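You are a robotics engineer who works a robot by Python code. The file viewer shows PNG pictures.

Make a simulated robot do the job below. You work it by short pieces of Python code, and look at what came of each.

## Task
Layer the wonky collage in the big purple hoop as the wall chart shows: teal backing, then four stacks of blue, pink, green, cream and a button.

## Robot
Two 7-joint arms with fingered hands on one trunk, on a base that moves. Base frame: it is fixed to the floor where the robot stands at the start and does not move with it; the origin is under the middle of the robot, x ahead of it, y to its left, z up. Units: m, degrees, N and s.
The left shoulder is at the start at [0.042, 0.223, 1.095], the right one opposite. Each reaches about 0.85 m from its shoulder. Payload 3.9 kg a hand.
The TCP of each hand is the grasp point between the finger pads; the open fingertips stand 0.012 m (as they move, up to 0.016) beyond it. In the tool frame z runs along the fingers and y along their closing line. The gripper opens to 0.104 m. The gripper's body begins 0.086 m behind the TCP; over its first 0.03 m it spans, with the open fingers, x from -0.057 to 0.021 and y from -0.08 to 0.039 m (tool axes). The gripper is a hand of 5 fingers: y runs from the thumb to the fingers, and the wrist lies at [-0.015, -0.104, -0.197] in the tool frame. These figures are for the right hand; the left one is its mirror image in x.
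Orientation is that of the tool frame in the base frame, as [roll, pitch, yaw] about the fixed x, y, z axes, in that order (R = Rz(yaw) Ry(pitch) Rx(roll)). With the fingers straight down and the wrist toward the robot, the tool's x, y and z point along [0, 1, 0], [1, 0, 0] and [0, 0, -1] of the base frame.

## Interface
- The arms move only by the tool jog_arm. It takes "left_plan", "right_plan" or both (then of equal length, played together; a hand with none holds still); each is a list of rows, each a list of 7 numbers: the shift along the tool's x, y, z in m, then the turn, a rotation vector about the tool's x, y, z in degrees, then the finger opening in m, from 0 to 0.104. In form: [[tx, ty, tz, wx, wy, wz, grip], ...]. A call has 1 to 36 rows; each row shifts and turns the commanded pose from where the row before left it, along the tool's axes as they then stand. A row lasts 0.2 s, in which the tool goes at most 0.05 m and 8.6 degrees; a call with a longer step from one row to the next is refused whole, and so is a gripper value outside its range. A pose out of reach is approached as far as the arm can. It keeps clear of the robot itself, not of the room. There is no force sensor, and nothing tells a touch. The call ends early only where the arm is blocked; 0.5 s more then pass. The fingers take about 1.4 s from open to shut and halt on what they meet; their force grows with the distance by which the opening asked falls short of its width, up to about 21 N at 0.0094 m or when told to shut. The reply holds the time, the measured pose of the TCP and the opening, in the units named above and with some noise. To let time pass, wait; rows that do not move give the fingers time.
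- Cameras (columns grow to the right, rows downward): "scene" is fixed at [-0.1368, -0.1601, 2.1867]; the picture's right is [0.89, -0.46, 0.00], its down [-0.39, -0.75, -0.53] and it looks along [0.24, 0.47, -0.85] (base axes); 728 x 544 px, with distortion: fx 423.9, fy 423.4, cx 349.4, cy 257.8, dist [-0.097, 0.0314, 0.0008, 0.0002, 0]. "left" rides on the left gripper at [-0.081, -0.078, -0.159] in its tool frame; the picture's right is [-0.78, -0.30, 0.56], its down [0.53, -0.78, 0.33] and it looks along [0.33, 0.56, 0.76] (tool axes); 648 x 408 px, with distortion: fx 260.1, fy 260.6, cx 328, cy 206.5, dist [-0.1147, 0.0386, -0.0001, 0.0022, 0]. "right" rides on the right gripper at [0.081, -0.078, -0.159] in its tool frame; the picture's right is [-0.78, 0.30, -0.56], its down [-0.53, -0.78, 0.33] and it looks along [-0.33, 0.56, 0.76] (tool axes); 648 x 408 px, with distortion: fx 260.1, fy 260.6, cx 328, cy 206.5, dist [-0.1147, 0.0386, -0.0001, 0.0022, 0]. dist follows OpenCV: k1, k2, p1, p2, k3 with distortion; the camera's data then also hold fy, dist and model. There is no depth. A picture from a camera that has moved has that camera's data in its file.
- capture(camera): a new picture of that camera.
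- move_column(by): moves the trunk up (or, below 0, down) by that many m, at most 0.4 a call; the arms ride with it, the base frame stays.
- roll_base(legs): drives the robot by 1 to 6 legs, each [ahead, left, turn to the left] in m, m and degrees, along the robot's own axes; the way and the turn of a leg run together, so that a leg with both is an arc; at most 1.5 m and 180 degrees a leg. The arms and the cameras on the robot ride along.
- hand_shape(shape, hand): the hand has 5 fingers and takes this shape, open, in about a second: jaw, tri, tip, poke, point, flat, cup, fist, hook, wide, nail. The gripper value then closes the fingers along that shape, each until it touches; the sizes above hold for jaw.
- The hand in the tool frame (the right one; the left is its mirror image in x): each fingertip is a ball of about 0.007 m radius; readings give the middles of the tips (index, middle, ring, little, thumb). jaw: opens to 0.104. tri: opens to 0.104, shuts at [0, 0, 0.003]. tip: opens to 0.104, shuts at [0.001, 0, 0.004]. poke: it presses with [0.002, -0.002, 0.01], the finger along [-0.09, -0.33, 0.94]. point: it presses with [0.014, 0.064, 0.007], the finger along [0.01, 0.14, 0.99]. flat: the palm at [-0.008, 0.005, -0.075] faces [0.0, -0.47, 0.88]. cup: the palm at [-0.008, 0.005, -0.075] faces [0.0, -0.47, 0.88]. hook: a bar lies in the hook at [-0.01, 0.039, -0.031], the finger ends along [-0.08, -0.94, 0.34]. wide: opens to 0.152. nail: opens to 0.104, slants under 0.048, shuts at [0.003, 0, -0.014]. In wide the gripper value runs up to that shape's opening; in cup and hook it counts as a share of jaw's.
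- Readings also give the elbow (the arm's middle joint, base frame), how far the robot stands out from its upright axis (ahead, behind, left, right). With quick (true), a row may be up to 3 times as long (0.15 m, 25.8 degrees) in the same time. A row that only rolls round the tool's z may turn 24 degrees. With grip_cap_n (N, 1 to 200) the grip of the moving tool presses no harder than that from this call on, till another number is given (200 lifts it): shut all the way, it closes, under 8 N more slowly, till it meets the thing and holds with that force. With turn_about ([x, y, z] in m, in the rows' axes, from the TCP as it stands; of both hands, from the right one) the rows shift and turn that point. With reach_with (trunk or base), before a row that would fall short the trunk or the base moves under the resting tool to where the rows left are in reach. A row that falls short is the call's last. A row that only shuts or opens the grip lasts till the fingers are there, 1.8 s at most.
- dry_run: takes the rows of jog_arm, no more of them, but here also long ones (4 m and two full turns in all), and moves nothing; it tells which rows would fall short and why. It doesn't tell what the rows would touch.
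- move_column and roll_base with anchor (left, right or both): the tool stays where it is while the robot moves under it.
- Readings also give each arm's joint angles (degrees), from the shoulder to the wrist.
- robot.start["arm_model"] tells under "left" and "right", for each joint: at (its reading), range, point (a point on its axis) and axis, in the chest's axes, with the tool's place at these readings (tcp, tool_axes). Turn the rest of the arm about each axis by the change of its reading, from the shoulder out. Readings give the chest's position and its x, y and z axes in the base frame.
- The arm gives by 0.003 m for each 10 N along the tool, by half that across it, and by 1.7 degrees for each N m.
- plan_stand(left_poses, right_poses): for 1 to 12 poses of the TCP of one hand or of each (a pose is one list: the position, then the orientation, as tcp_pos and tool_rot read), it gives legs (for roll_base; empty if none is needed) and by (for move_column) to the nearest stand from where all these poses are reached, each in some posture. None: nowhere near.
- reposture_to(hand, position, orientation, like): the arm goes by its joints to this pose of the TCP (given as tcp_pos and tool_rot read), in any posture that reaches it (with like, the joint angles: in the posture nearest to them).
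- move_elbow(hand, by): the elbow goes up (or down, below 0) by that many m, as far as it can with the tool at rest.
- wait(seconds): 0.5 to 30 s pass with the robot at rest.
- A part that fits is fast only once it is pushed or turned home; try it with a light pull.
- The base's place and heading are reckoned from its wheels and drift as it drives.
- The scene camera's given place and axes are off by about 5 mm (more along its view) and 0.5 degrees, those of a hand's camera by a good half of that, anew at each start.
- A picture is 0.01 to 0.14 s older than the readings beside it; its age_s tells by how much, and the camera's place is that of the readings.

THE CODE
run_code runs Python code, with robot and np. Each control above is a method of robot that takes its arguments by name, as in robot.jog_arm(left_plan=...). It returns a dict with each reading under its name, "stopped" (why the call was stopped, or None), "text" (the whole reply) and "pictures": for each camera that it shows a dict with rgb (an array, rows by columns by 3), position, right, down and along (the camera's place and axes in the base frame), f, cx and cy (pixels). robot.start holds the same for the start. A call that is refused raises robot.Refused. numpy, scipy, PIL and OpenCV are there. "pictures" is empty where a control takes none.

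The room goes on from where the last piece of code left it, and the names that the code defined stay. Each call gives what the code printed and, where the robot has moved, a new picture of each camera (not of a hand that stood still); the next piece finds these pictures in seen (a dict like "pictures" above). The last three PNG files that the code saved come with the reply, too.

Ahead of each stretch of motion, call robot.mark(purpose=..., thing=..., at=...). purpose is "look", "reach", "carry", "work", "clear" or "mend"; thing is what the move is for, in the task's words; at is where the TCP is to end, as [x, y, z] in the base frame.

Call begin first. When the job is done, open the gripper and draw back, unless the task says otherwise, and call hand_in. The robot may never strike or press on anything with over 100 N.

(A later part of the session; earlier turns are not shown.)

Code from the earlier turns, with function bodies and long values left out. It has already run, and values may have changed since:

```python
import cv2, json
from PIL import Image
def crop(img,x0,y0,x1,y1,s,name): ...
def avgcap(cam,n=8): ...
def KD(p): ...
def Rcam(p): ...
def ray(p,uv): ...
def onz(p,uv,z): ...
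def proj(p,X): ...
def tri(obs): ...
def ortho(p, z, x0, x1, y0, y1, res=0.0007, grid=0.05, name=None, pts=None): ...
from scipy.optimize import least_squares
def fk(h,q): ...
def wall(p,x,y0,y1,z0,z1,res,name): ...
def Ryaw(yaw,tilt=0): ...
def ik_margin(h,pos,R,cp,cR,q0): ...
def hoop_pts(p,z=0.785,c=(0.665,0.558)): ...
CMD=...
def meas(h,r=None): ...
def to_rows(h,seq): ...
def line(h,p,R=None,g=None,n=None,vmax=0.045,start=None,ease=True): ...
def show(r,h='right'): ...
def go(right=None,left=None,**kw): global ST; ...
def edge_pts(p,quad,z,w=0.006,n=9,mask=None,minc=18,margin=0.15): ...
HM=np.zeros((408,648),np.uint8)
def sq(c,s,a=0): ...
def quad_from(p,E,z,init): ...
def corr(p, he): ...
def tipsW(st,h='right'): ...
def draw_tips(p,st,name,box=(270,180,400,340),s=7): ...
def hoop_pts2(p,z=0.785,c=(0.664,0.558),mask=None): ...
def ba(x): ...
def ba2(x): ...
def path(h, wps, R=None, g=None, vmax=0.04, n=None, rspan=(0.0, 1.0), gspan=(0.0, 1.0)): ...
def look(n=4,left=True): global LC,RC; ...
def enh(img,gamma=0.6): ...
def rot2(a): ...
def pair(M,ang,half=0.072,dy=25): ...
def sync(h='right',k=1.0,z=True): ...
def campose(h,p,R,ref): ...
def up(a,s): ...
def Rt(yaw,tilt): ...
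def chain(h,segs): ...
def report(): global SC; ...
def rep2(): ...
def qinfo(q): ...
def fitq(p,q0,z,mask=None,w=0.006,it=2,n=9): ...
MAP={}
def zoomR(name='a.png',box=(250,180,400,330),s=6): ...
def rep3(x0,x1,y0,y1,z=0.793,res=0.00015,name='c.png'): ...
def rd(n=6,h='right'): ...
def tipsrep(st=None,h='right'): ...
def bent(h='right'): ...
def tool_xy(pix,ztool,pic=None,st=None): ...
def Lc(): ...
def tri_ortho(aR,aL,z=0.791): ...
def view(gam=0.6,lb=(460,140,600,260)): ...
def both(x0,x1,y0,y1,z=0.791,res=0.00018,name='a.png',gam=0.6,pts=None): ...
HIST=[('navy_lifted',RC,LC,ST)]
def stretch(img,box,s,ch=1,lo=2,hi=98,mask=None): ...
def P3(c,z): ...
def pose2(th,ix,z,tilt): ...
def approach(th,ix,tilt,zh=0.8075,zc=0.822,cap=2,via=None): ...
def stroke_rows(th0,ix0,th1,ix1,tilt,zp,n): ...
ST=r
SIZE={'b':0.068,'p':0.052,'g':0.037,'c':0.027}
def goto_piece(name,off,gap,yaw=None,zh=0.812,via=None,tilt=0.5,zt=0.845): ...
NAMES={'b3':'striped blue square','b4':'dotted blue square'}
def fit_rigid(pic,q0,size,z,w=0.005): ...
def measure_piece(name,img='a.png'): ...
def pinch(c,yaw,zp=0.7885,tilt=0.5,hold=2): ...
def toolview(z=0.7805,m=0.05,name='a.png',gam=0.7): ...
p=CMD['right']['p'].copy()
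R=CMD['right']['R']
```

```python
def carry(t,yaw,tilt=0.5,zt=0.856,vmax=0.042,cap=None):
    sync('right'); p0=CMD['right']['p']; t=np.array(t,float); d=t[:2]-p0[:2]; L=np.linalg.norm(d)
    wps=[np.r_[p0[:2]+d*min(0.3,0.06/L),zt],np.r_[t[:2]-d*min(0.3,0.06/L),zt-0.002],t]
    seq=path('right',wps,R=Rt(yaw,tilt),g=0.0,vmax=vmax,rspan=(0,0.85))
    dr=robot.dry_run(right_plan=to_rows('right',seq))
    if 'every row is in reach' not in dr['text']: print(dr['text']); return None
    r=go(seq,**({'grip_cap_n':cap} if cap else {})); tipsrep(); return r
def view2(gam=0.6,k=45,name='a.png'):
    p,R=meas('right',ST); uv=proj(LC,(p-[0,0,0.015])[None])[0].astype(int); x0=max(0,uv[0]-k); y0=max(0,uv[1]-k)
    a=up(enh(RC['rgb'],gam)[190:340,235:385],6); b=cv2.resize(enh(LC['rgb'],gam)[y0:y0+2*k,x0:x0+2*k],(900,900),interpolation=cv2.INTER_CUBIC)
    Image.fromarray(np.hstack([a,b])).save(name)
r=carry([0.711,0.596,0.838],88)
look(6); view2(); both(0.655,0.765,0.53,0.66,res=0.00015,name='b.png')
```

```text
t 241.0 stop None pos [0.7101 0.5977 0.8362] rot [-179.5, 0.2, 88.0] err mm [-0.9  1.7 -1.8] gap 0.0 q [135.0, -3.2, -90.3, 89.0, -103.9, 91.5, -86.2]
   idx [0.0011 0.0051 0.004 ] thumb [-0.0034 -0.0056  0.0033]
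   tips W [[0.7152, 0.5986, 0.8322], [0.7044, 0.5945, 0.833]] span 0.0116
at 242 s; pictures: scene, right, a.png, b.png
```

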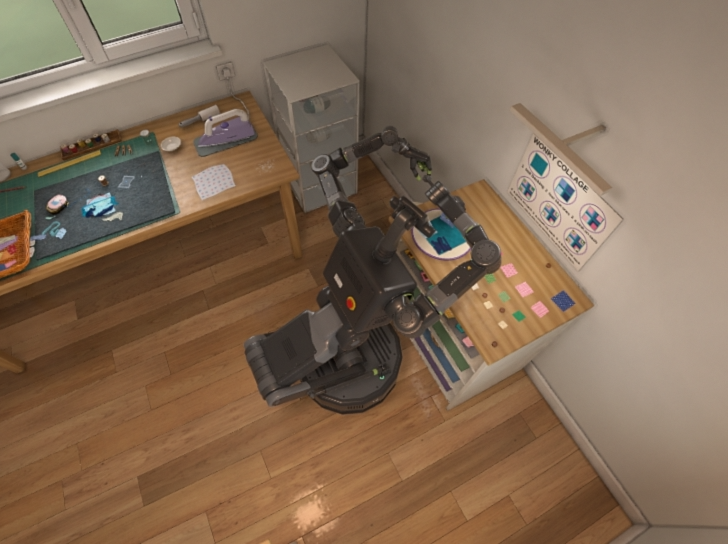

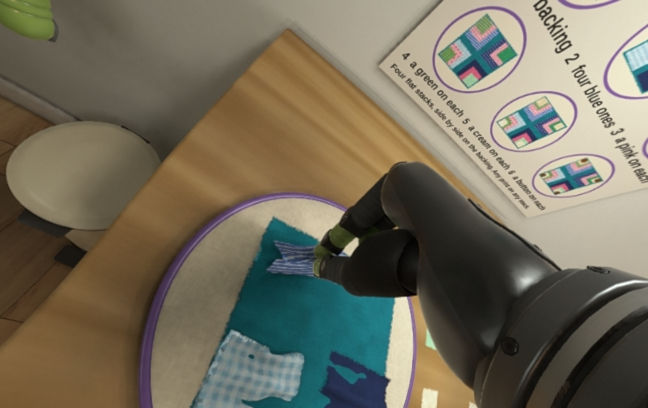

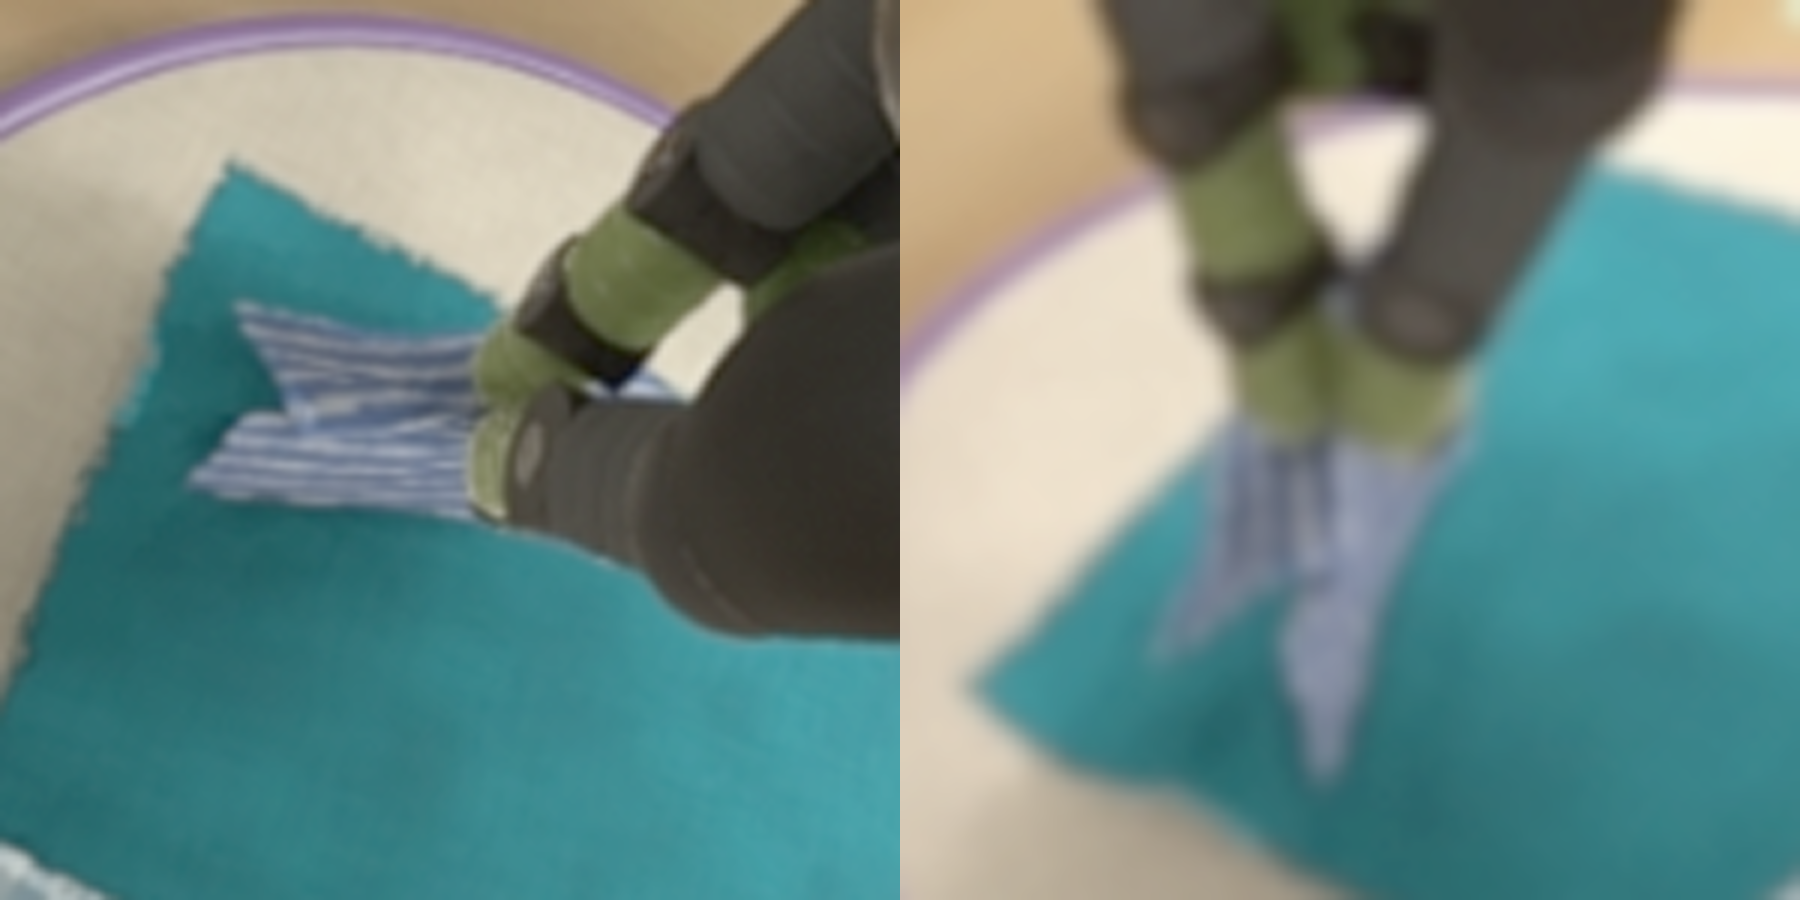

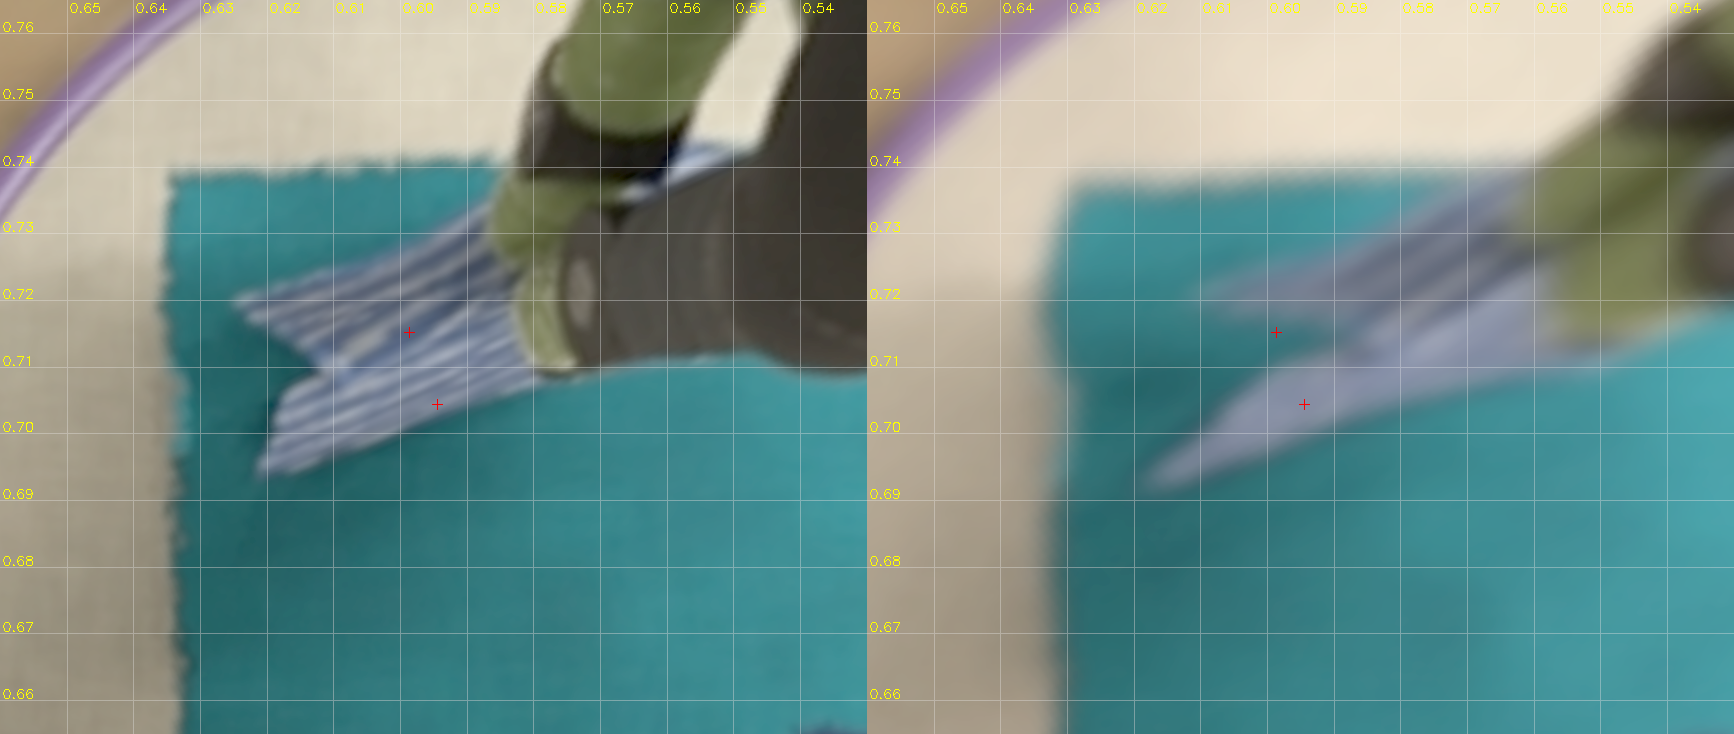

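```python
LOFF=np.array([-0.0045,-0.001,0])
d=np.array([0.0017,0.001])
def t2(aR,aL,dl=(0,0),z=0.791):
    uR=proj(RC,np.array([[*aR,z]]))[0]; uL=proj(Lc(),np.array([[aL[0]+dl[0],aL[1]+dl[1],z]]))[0]
    X,e=tri([(RC,uR),(Lc(),uL)]); return np.round(X,4),e
print('NL',t2((0.6935,0.6215),(0.6915,0.619),d))
print('FL',t2((0.7195,0.625),(0.720,0.613),d))
print('apex',t2((0.708,0.612),(0.711,0.588),d))
print('row2',t2((0.7045,0.618),(0.706,0.603),d))
print('tealFL',t2((0.7395,0.635),(0.7375,0.629),d))
```

```text
NL (array([0.6925, 0.6221, 0.7934]), [array([-0.1,  0.4]), array([-0.3, -0.1])])
FL (array([0.7124, 0.6298, 0.8083]), [array([-0.1,  0.2]), array([-0.1, -0.1])])
apex (array([0.6957, 0.6236, 0.8251]), [array([-0.2,  0.6]), array([-0.4, -0.2])])
row2 (array([0.6971, 0.6248, 0.8128]), [array([-0.1,  0.2]), array([-0.1, -0.1])])
tealFL (array([0.7348, 0.6368, 0.7992]), [array([-0.2,  0.6]), array([-0.4, -0.2])])
at 242 s; pictures: none, as the robot has not moved
```

```python
sync('right')
robot.mark(purpose='carry',thing='striped blue square',at=[0.72,0.60,0.805])
W=[(0.7125,0.598,0.834,80),(0.716,0.5985,0.831,72),(0.722,0.599,0.827,67),(0.727,0.5995,0.821,66),(0.728,0.5995,0.815,66),(0.724,0.5995,0.810,66),(0.7205,0.5995,0.8058,66)]
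seq=[(np.array(w[:3]),Rt(w[3],0.5),0.0) for w in W]
r=go(seq); tipsrep()
look(6); view2(); both(0.655,0.765,0.53,0.66,res=0.00015,name='b.png')
```

```text
t 243.3 stop None pos [0.7209 0.5987 0.8054] rot [-179.9, 0.0, 66.3] err mm [ 0.4 -0.8 -0.4] gap 0.0 q [133.3, -10.5, -94.5, 80.0, -102.4, 99.6, -68.8]
   idx [0.0011 0.0051 0.004 ] thumb [-0.0034 -0.0056  0.0033]
   tips W [[0.726, 0.5977, 0.8014], [0.7144, 0.5978, 0.8021]] span 0.0116
at 243 s; pictures: scene, right, a.png, b.png
```

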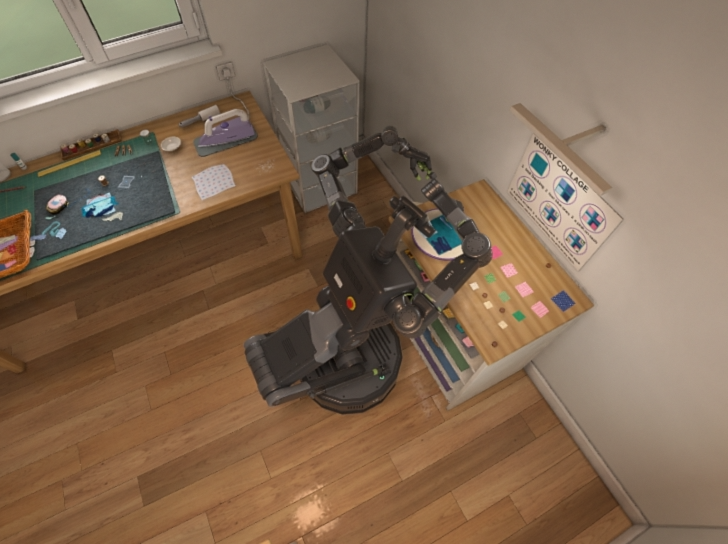

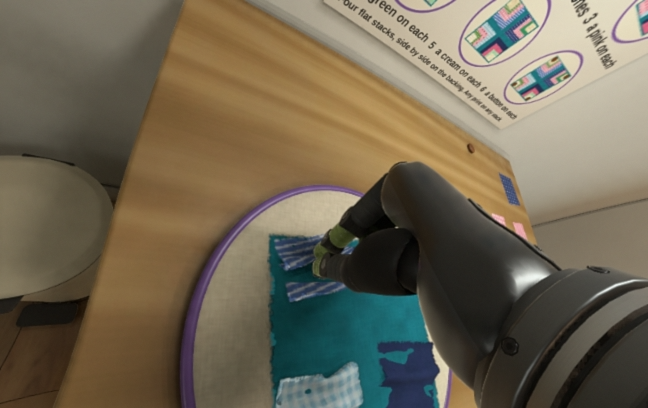

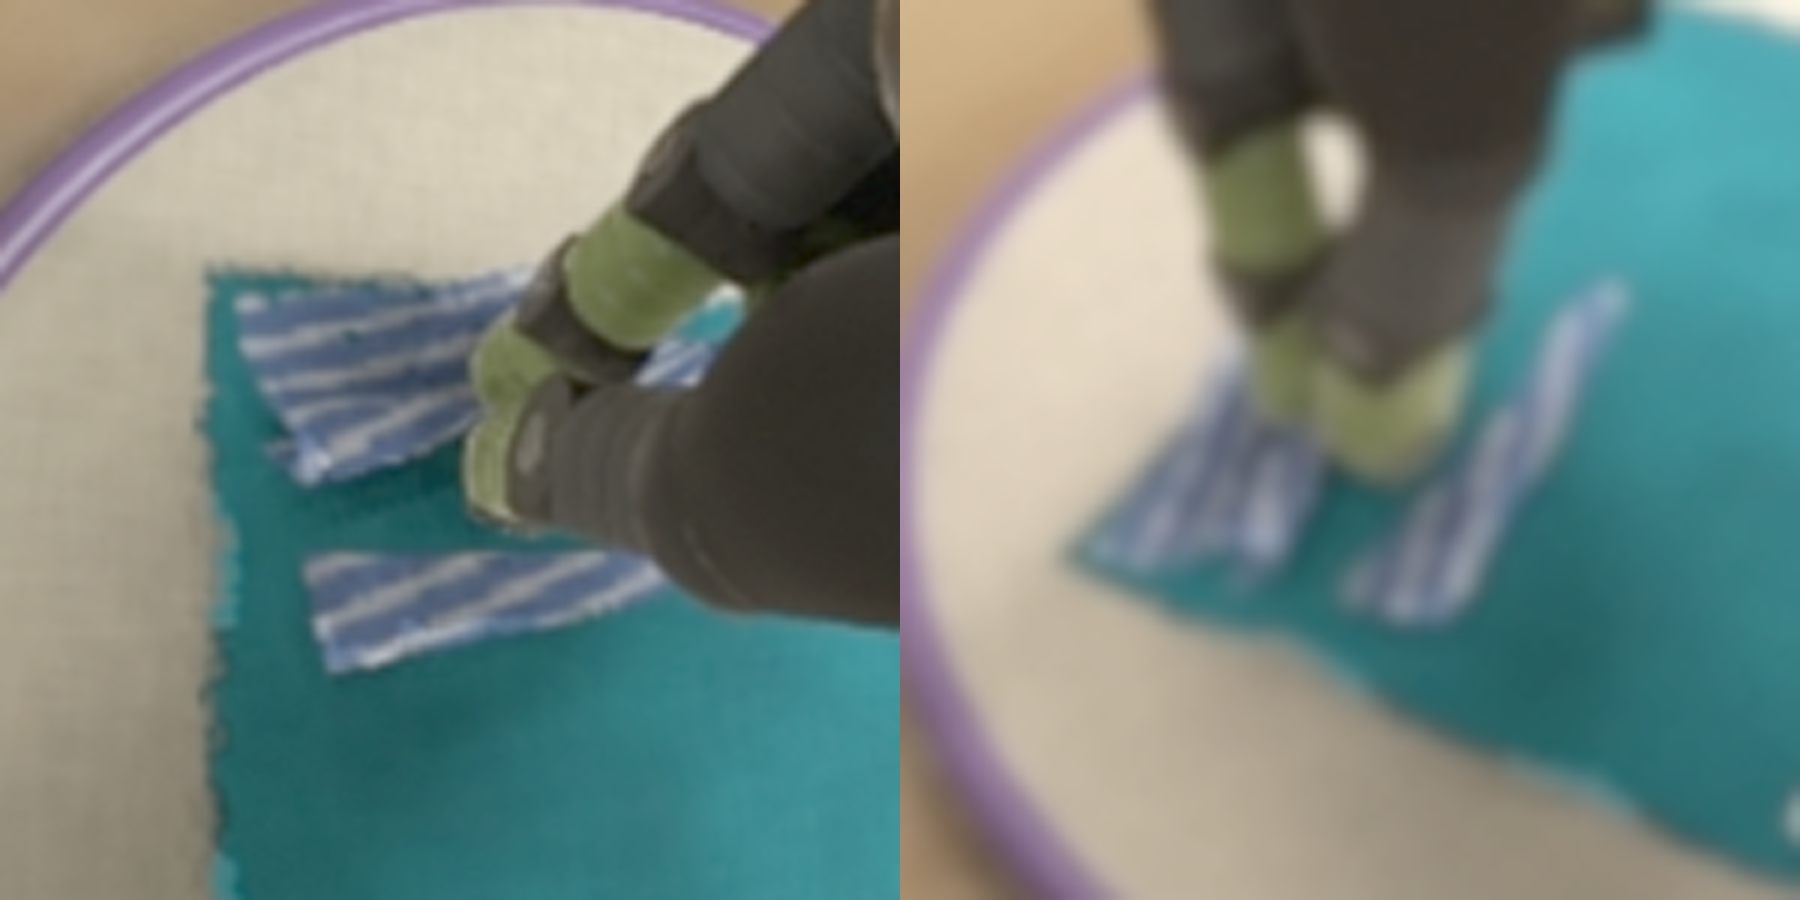

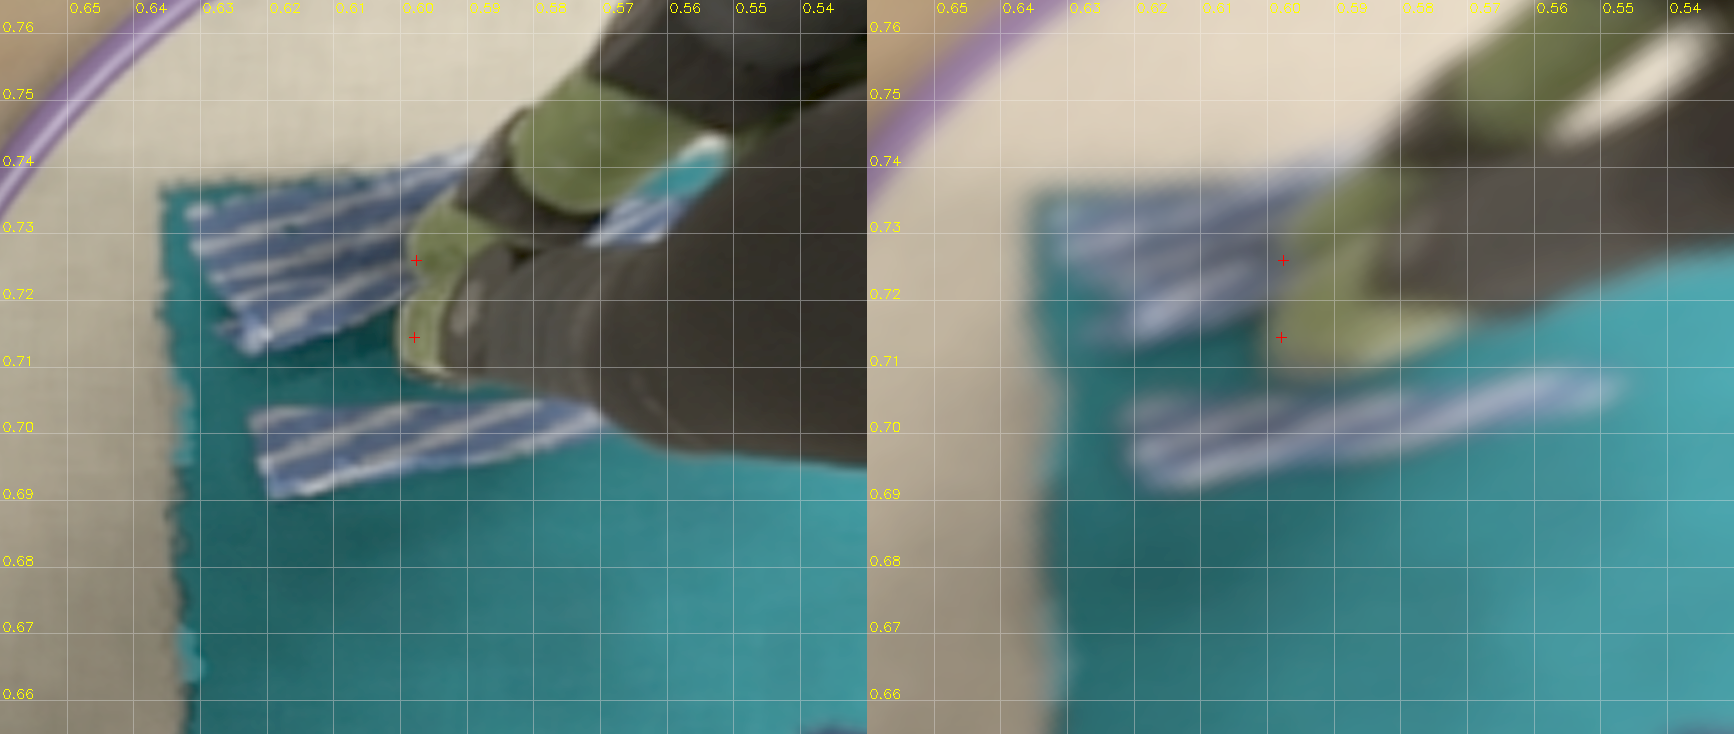

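```python
sync('right')
W=[(0.7185,0.5997,0.8062,61),(0.716,0.6005,0.8062,56.5)]
seq=[(np.array(w[:3]),Rt(w[3],0.5),0.0) for w in W]
d=robot.dry_run(right_plan=to_rows('right',seq)); print(d['text'][:60])
r=go(seq); tipsrep()
look(6); view2(); both(0.655,0.765,0.53,0.66,res=0.00015,name='b.png')
```

```text
every row is in reach
right fingertips at the last pose, as 
t 244.0 stop None pos [0.7161 0.6001 0.8065] rot [-179.2, -0.1, 56.3] err mm [ 0.1 -0.4  0.3] gap 0.0 q [133.4, -13.8, -94.4, 75.2, -99.5, 104.7, -61.9]
   idx [0.0011 0.0051 0.004 ] thumb [-0.0034 -0.0056  0.0033]
   tips W [[0.7209, 0.5982, 0.8024], [0.7095, 0.6004, 0.8033]] span 0.0116
at 244 s; pictures: scene, right, a.png, b.png
```

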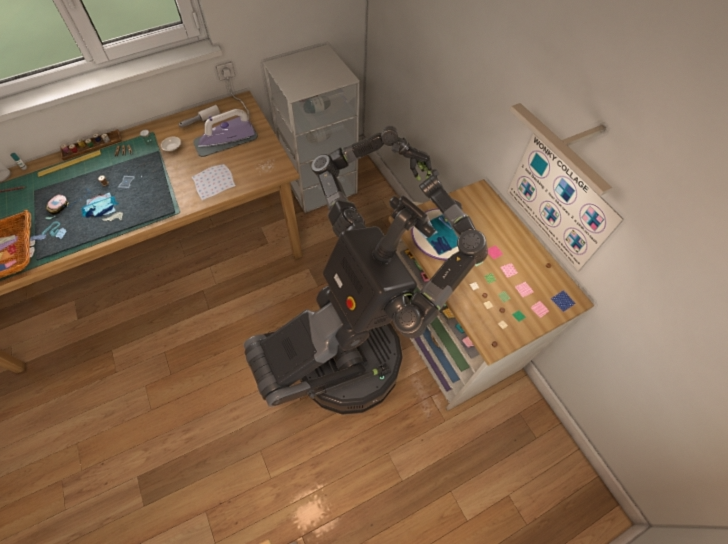

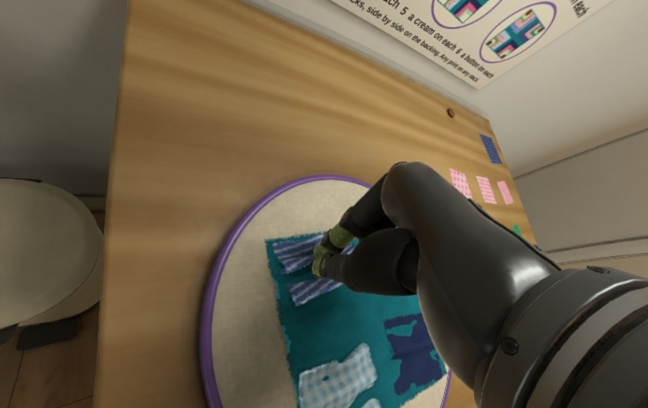

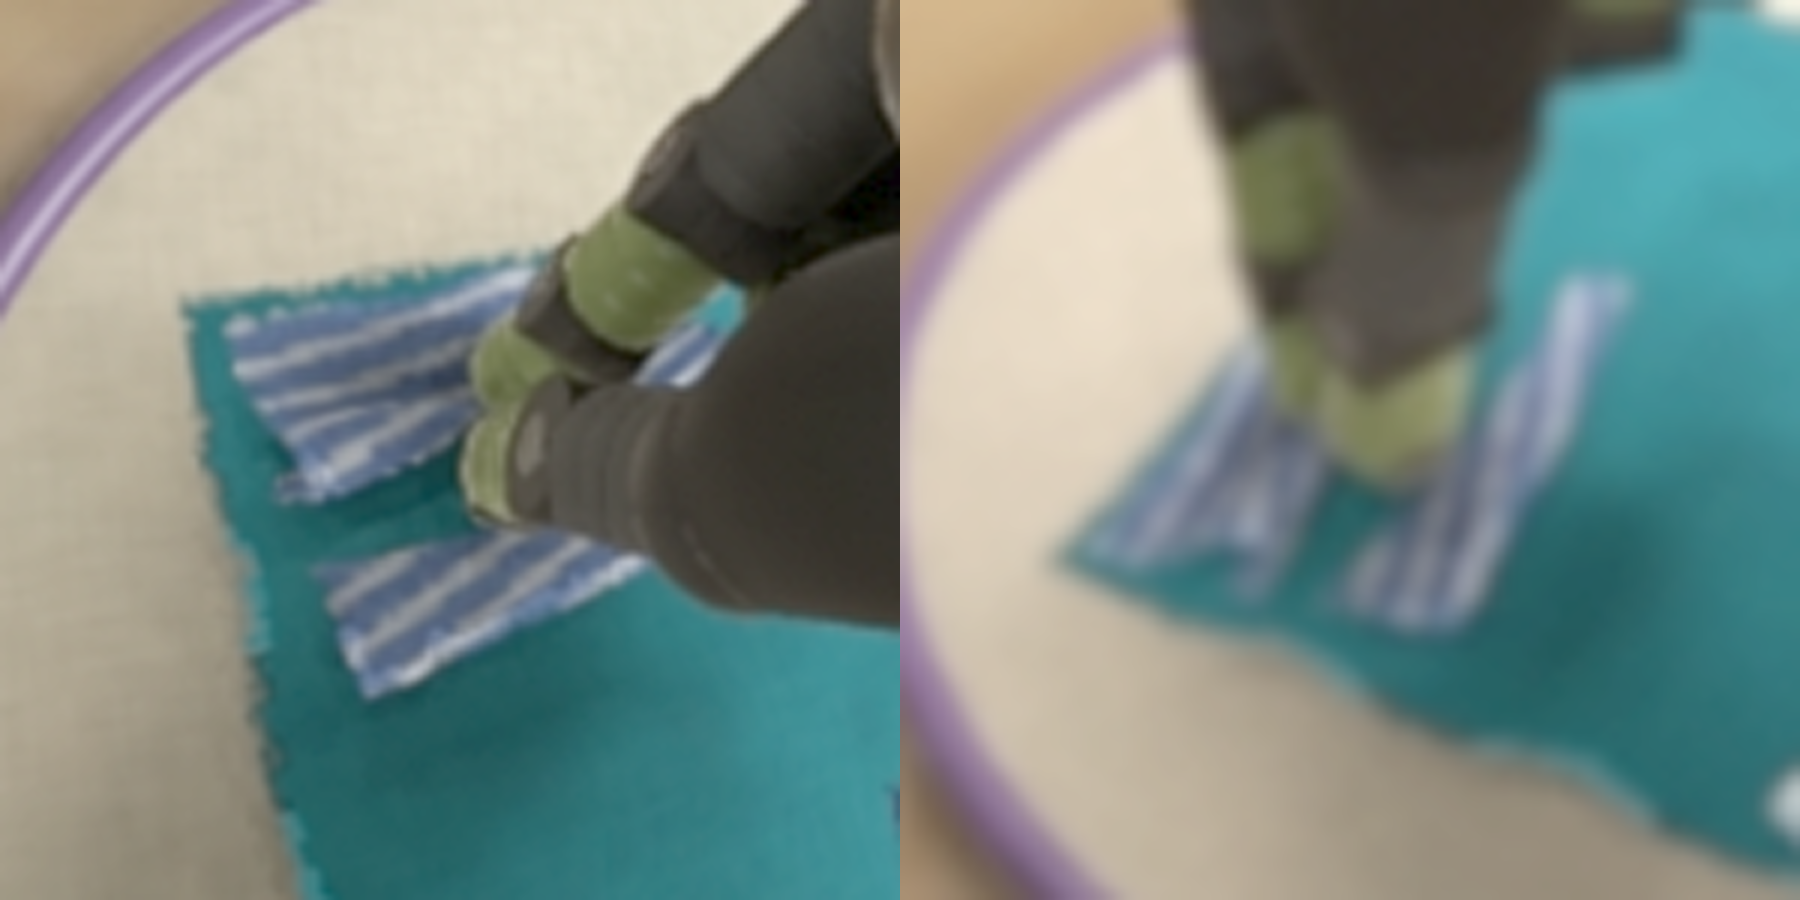

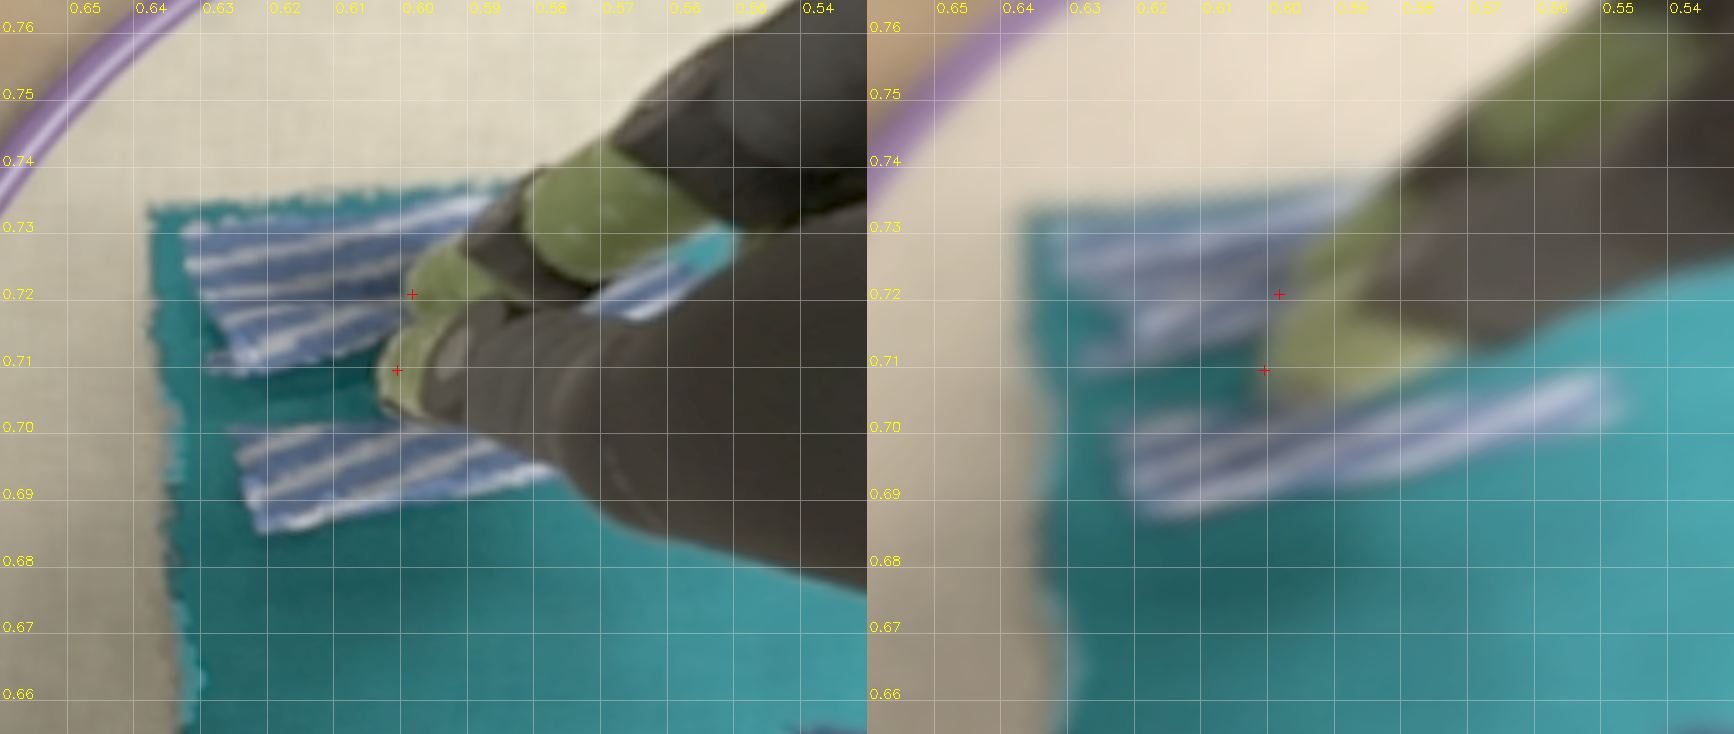

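```python
sync('right')
robot.mark(purpose='work',thing='striped blue square',at=[0.70,0.60,0.801])
p=CMD['right']['p'].copy(); R=CMD['right']['R']
a,b,g=pose2((0.6965,0.6025),(0.727,0.5988),0.8105,0.7); print(g)
seq=[(p+[0,0,0.001],R,0.009),(p+[0,0,0.002],R,0.013)]
seq+=line('right',a,b,g,n=4,start=seq[-1],ease=False)
seq=[(x,y,gg) for (x,y,_),gg in zip(seq,[0.009,0.013,g,g,g,g])]
r=go(seq,grip_cap_n=4); tipsrep()
look(6); view2(); both(0.655,0.765,0.53,0.66,res=0.00015,name='b.png')
```

```text
0.01702360655912646
t 246.4 stop None pos [0.7129 0.6016 0.8109] rot [-179.4, -0.1, 83.1] err mm [1.1 1.  0.4] gap 0.0172 q [133.4, -5.5, -92.8, 87.8, -104.8, 92.2, -80.3]
   idx [0.0002 0.0155 0.0035] thumb [ 0.     -0.016   0.0035]
   tips W [[0.7283, 0.5999, 0.8072], [0.697, 0.6035, 0.8076]] span 0.0315
at 246 s; pictures: scene, right, a.png, b.png
```

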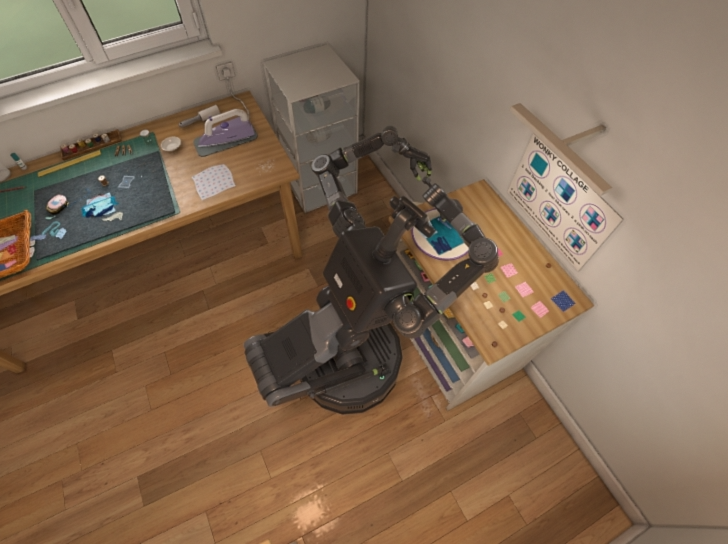

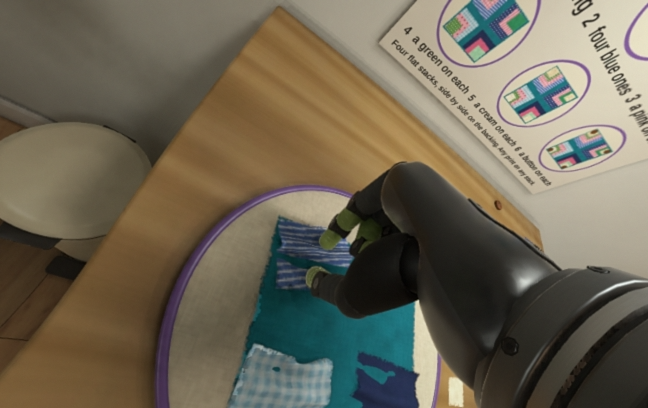

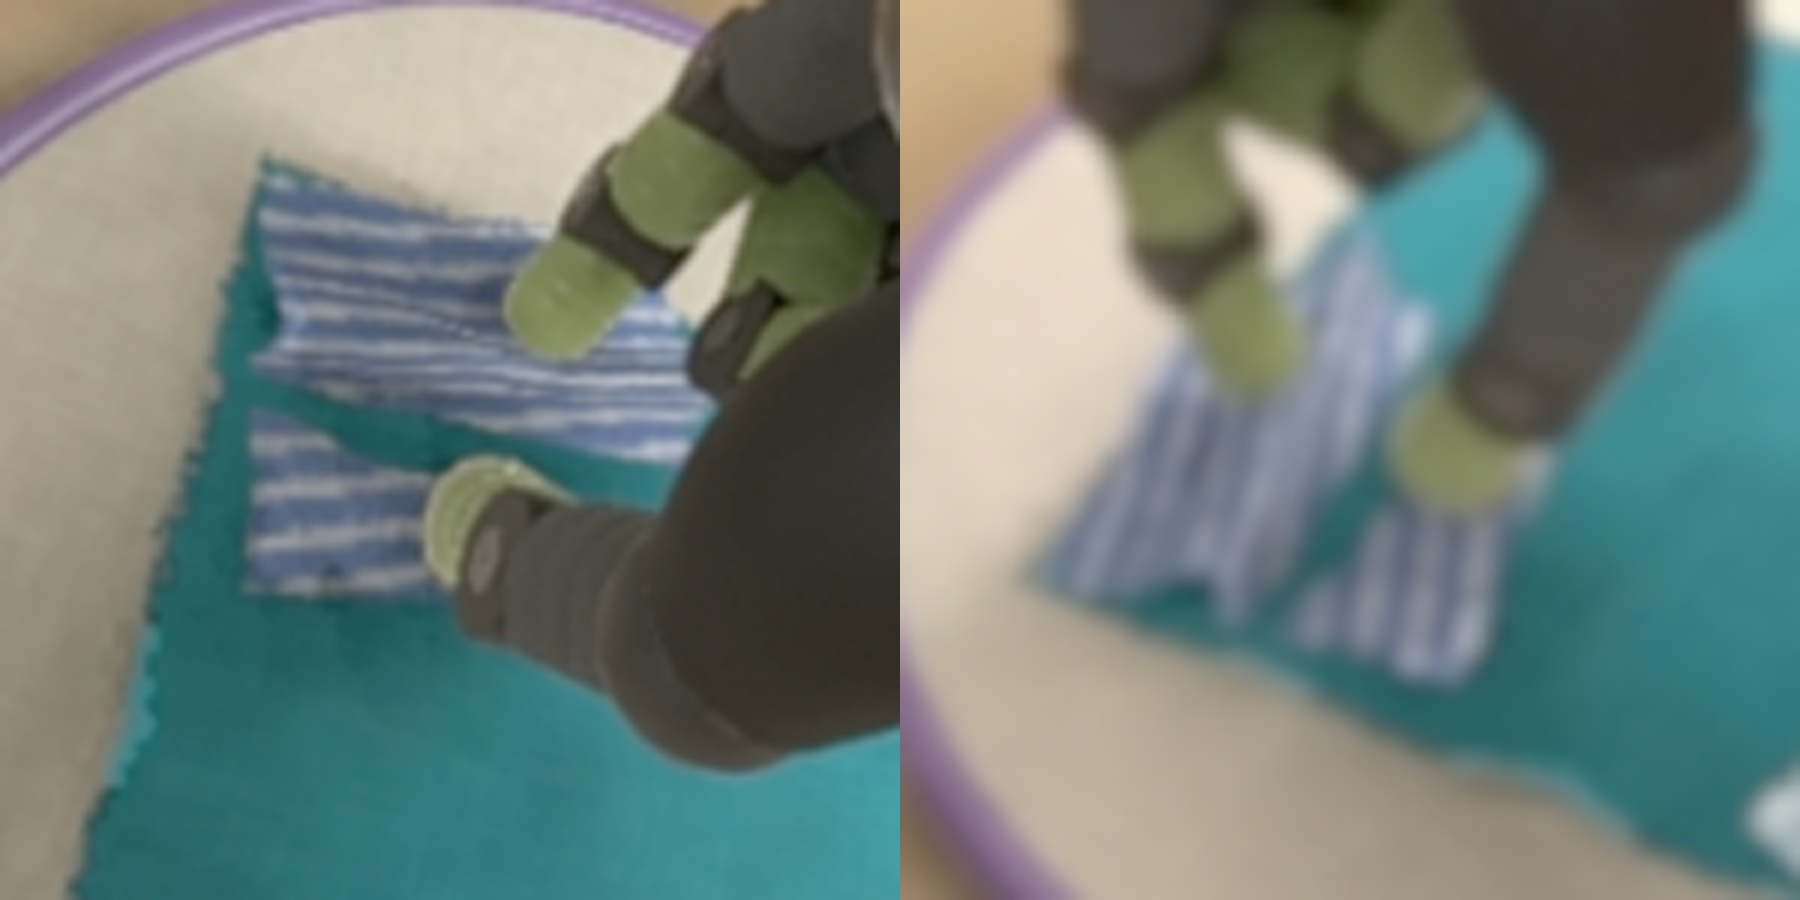

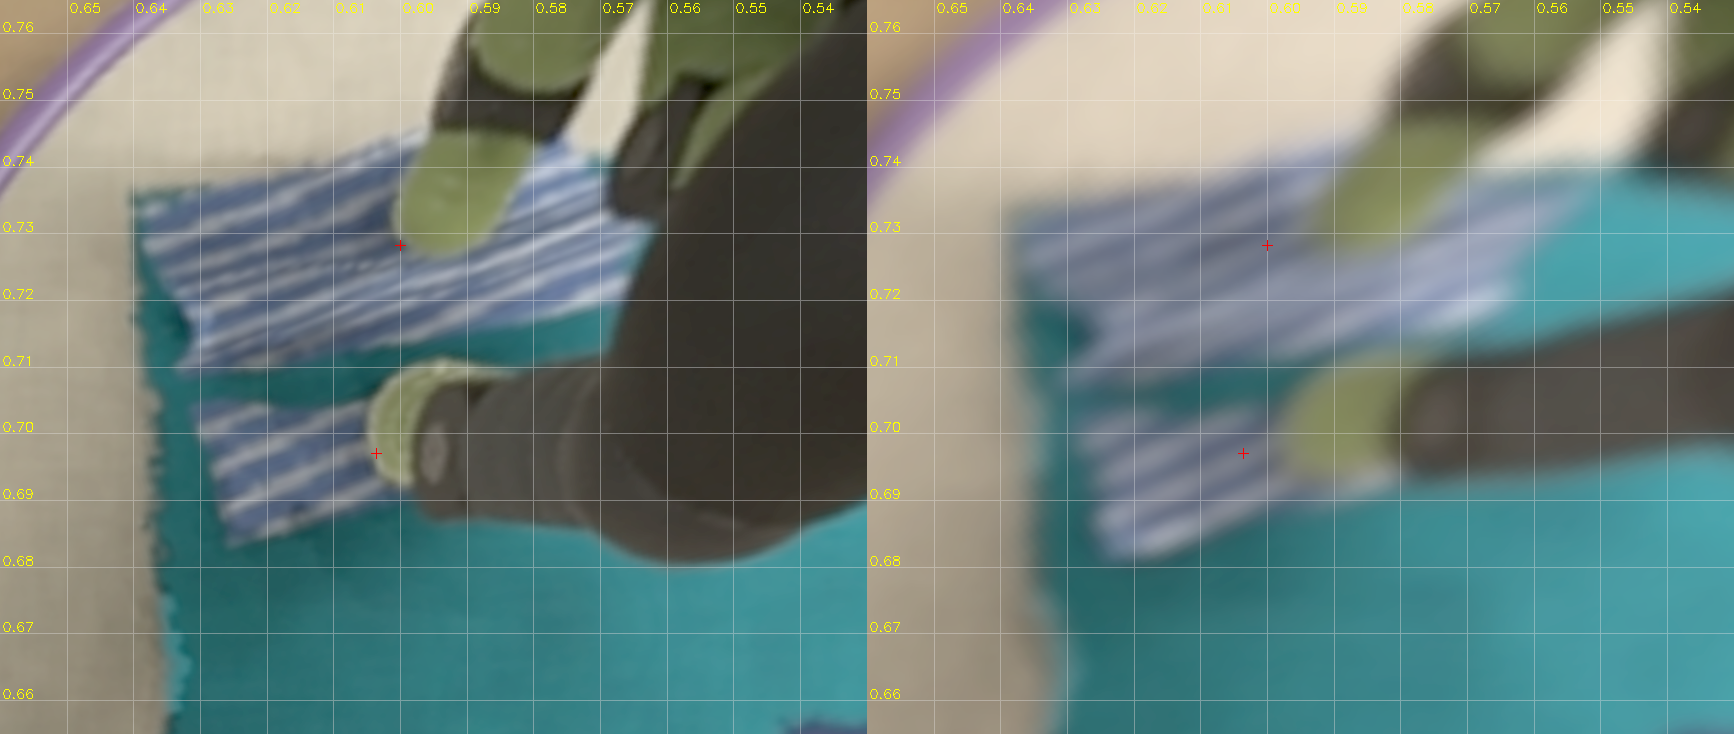

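```python
sync('right')
g=CMD['right']['g']; R=Rt(85,0.7); ty=R[:,1][:2]
def at_index(ix,z): return np.r_[np.array(ix)-ty*0.0155,z]
seq=[(at_index((0.733,0.589),0.8105),R,g),(at_index((0.734,0.586),0.8055),R,g),(at_index((0.729,0.586),0.8052),R,g),(at_index((0.724,0.586),0.8052),R,g),(at_index((0.7205,0.586),0.8052),R,g)]
a,b,_=pose2((0.690,0.6005),(0.7215,0.5985),0.8105,0.7)
seq+=[(at_index((0.7225,0.588),0.8105),R,g),(a,b,g)]
r=go(seq); tipsrep()
look(6); view2(); both(0.655,0.765,0.53,0.66,res=0.00015,name='b.png')
```

```text
t 248.2 stop None pos [0.7047 0.599  0.8091] rot [-179.3, 0.1, 86.0] err mm [-1.  -0.5 -1.4] gap 0.0172 q [133.4, -4.2, -92.4, 90.6, -105.0, 91.3, -81.5]
   idx [0.0002 0.0155 0.0035] thumb [ 0.     -0.016   0.0035]
   tips W [[0.7201, 0.5981, 0.8054], [0.6887, 0.6001, 0.8058]] span 0.0315
at 248 s; pictures: scene, right, a.png, b.png
```

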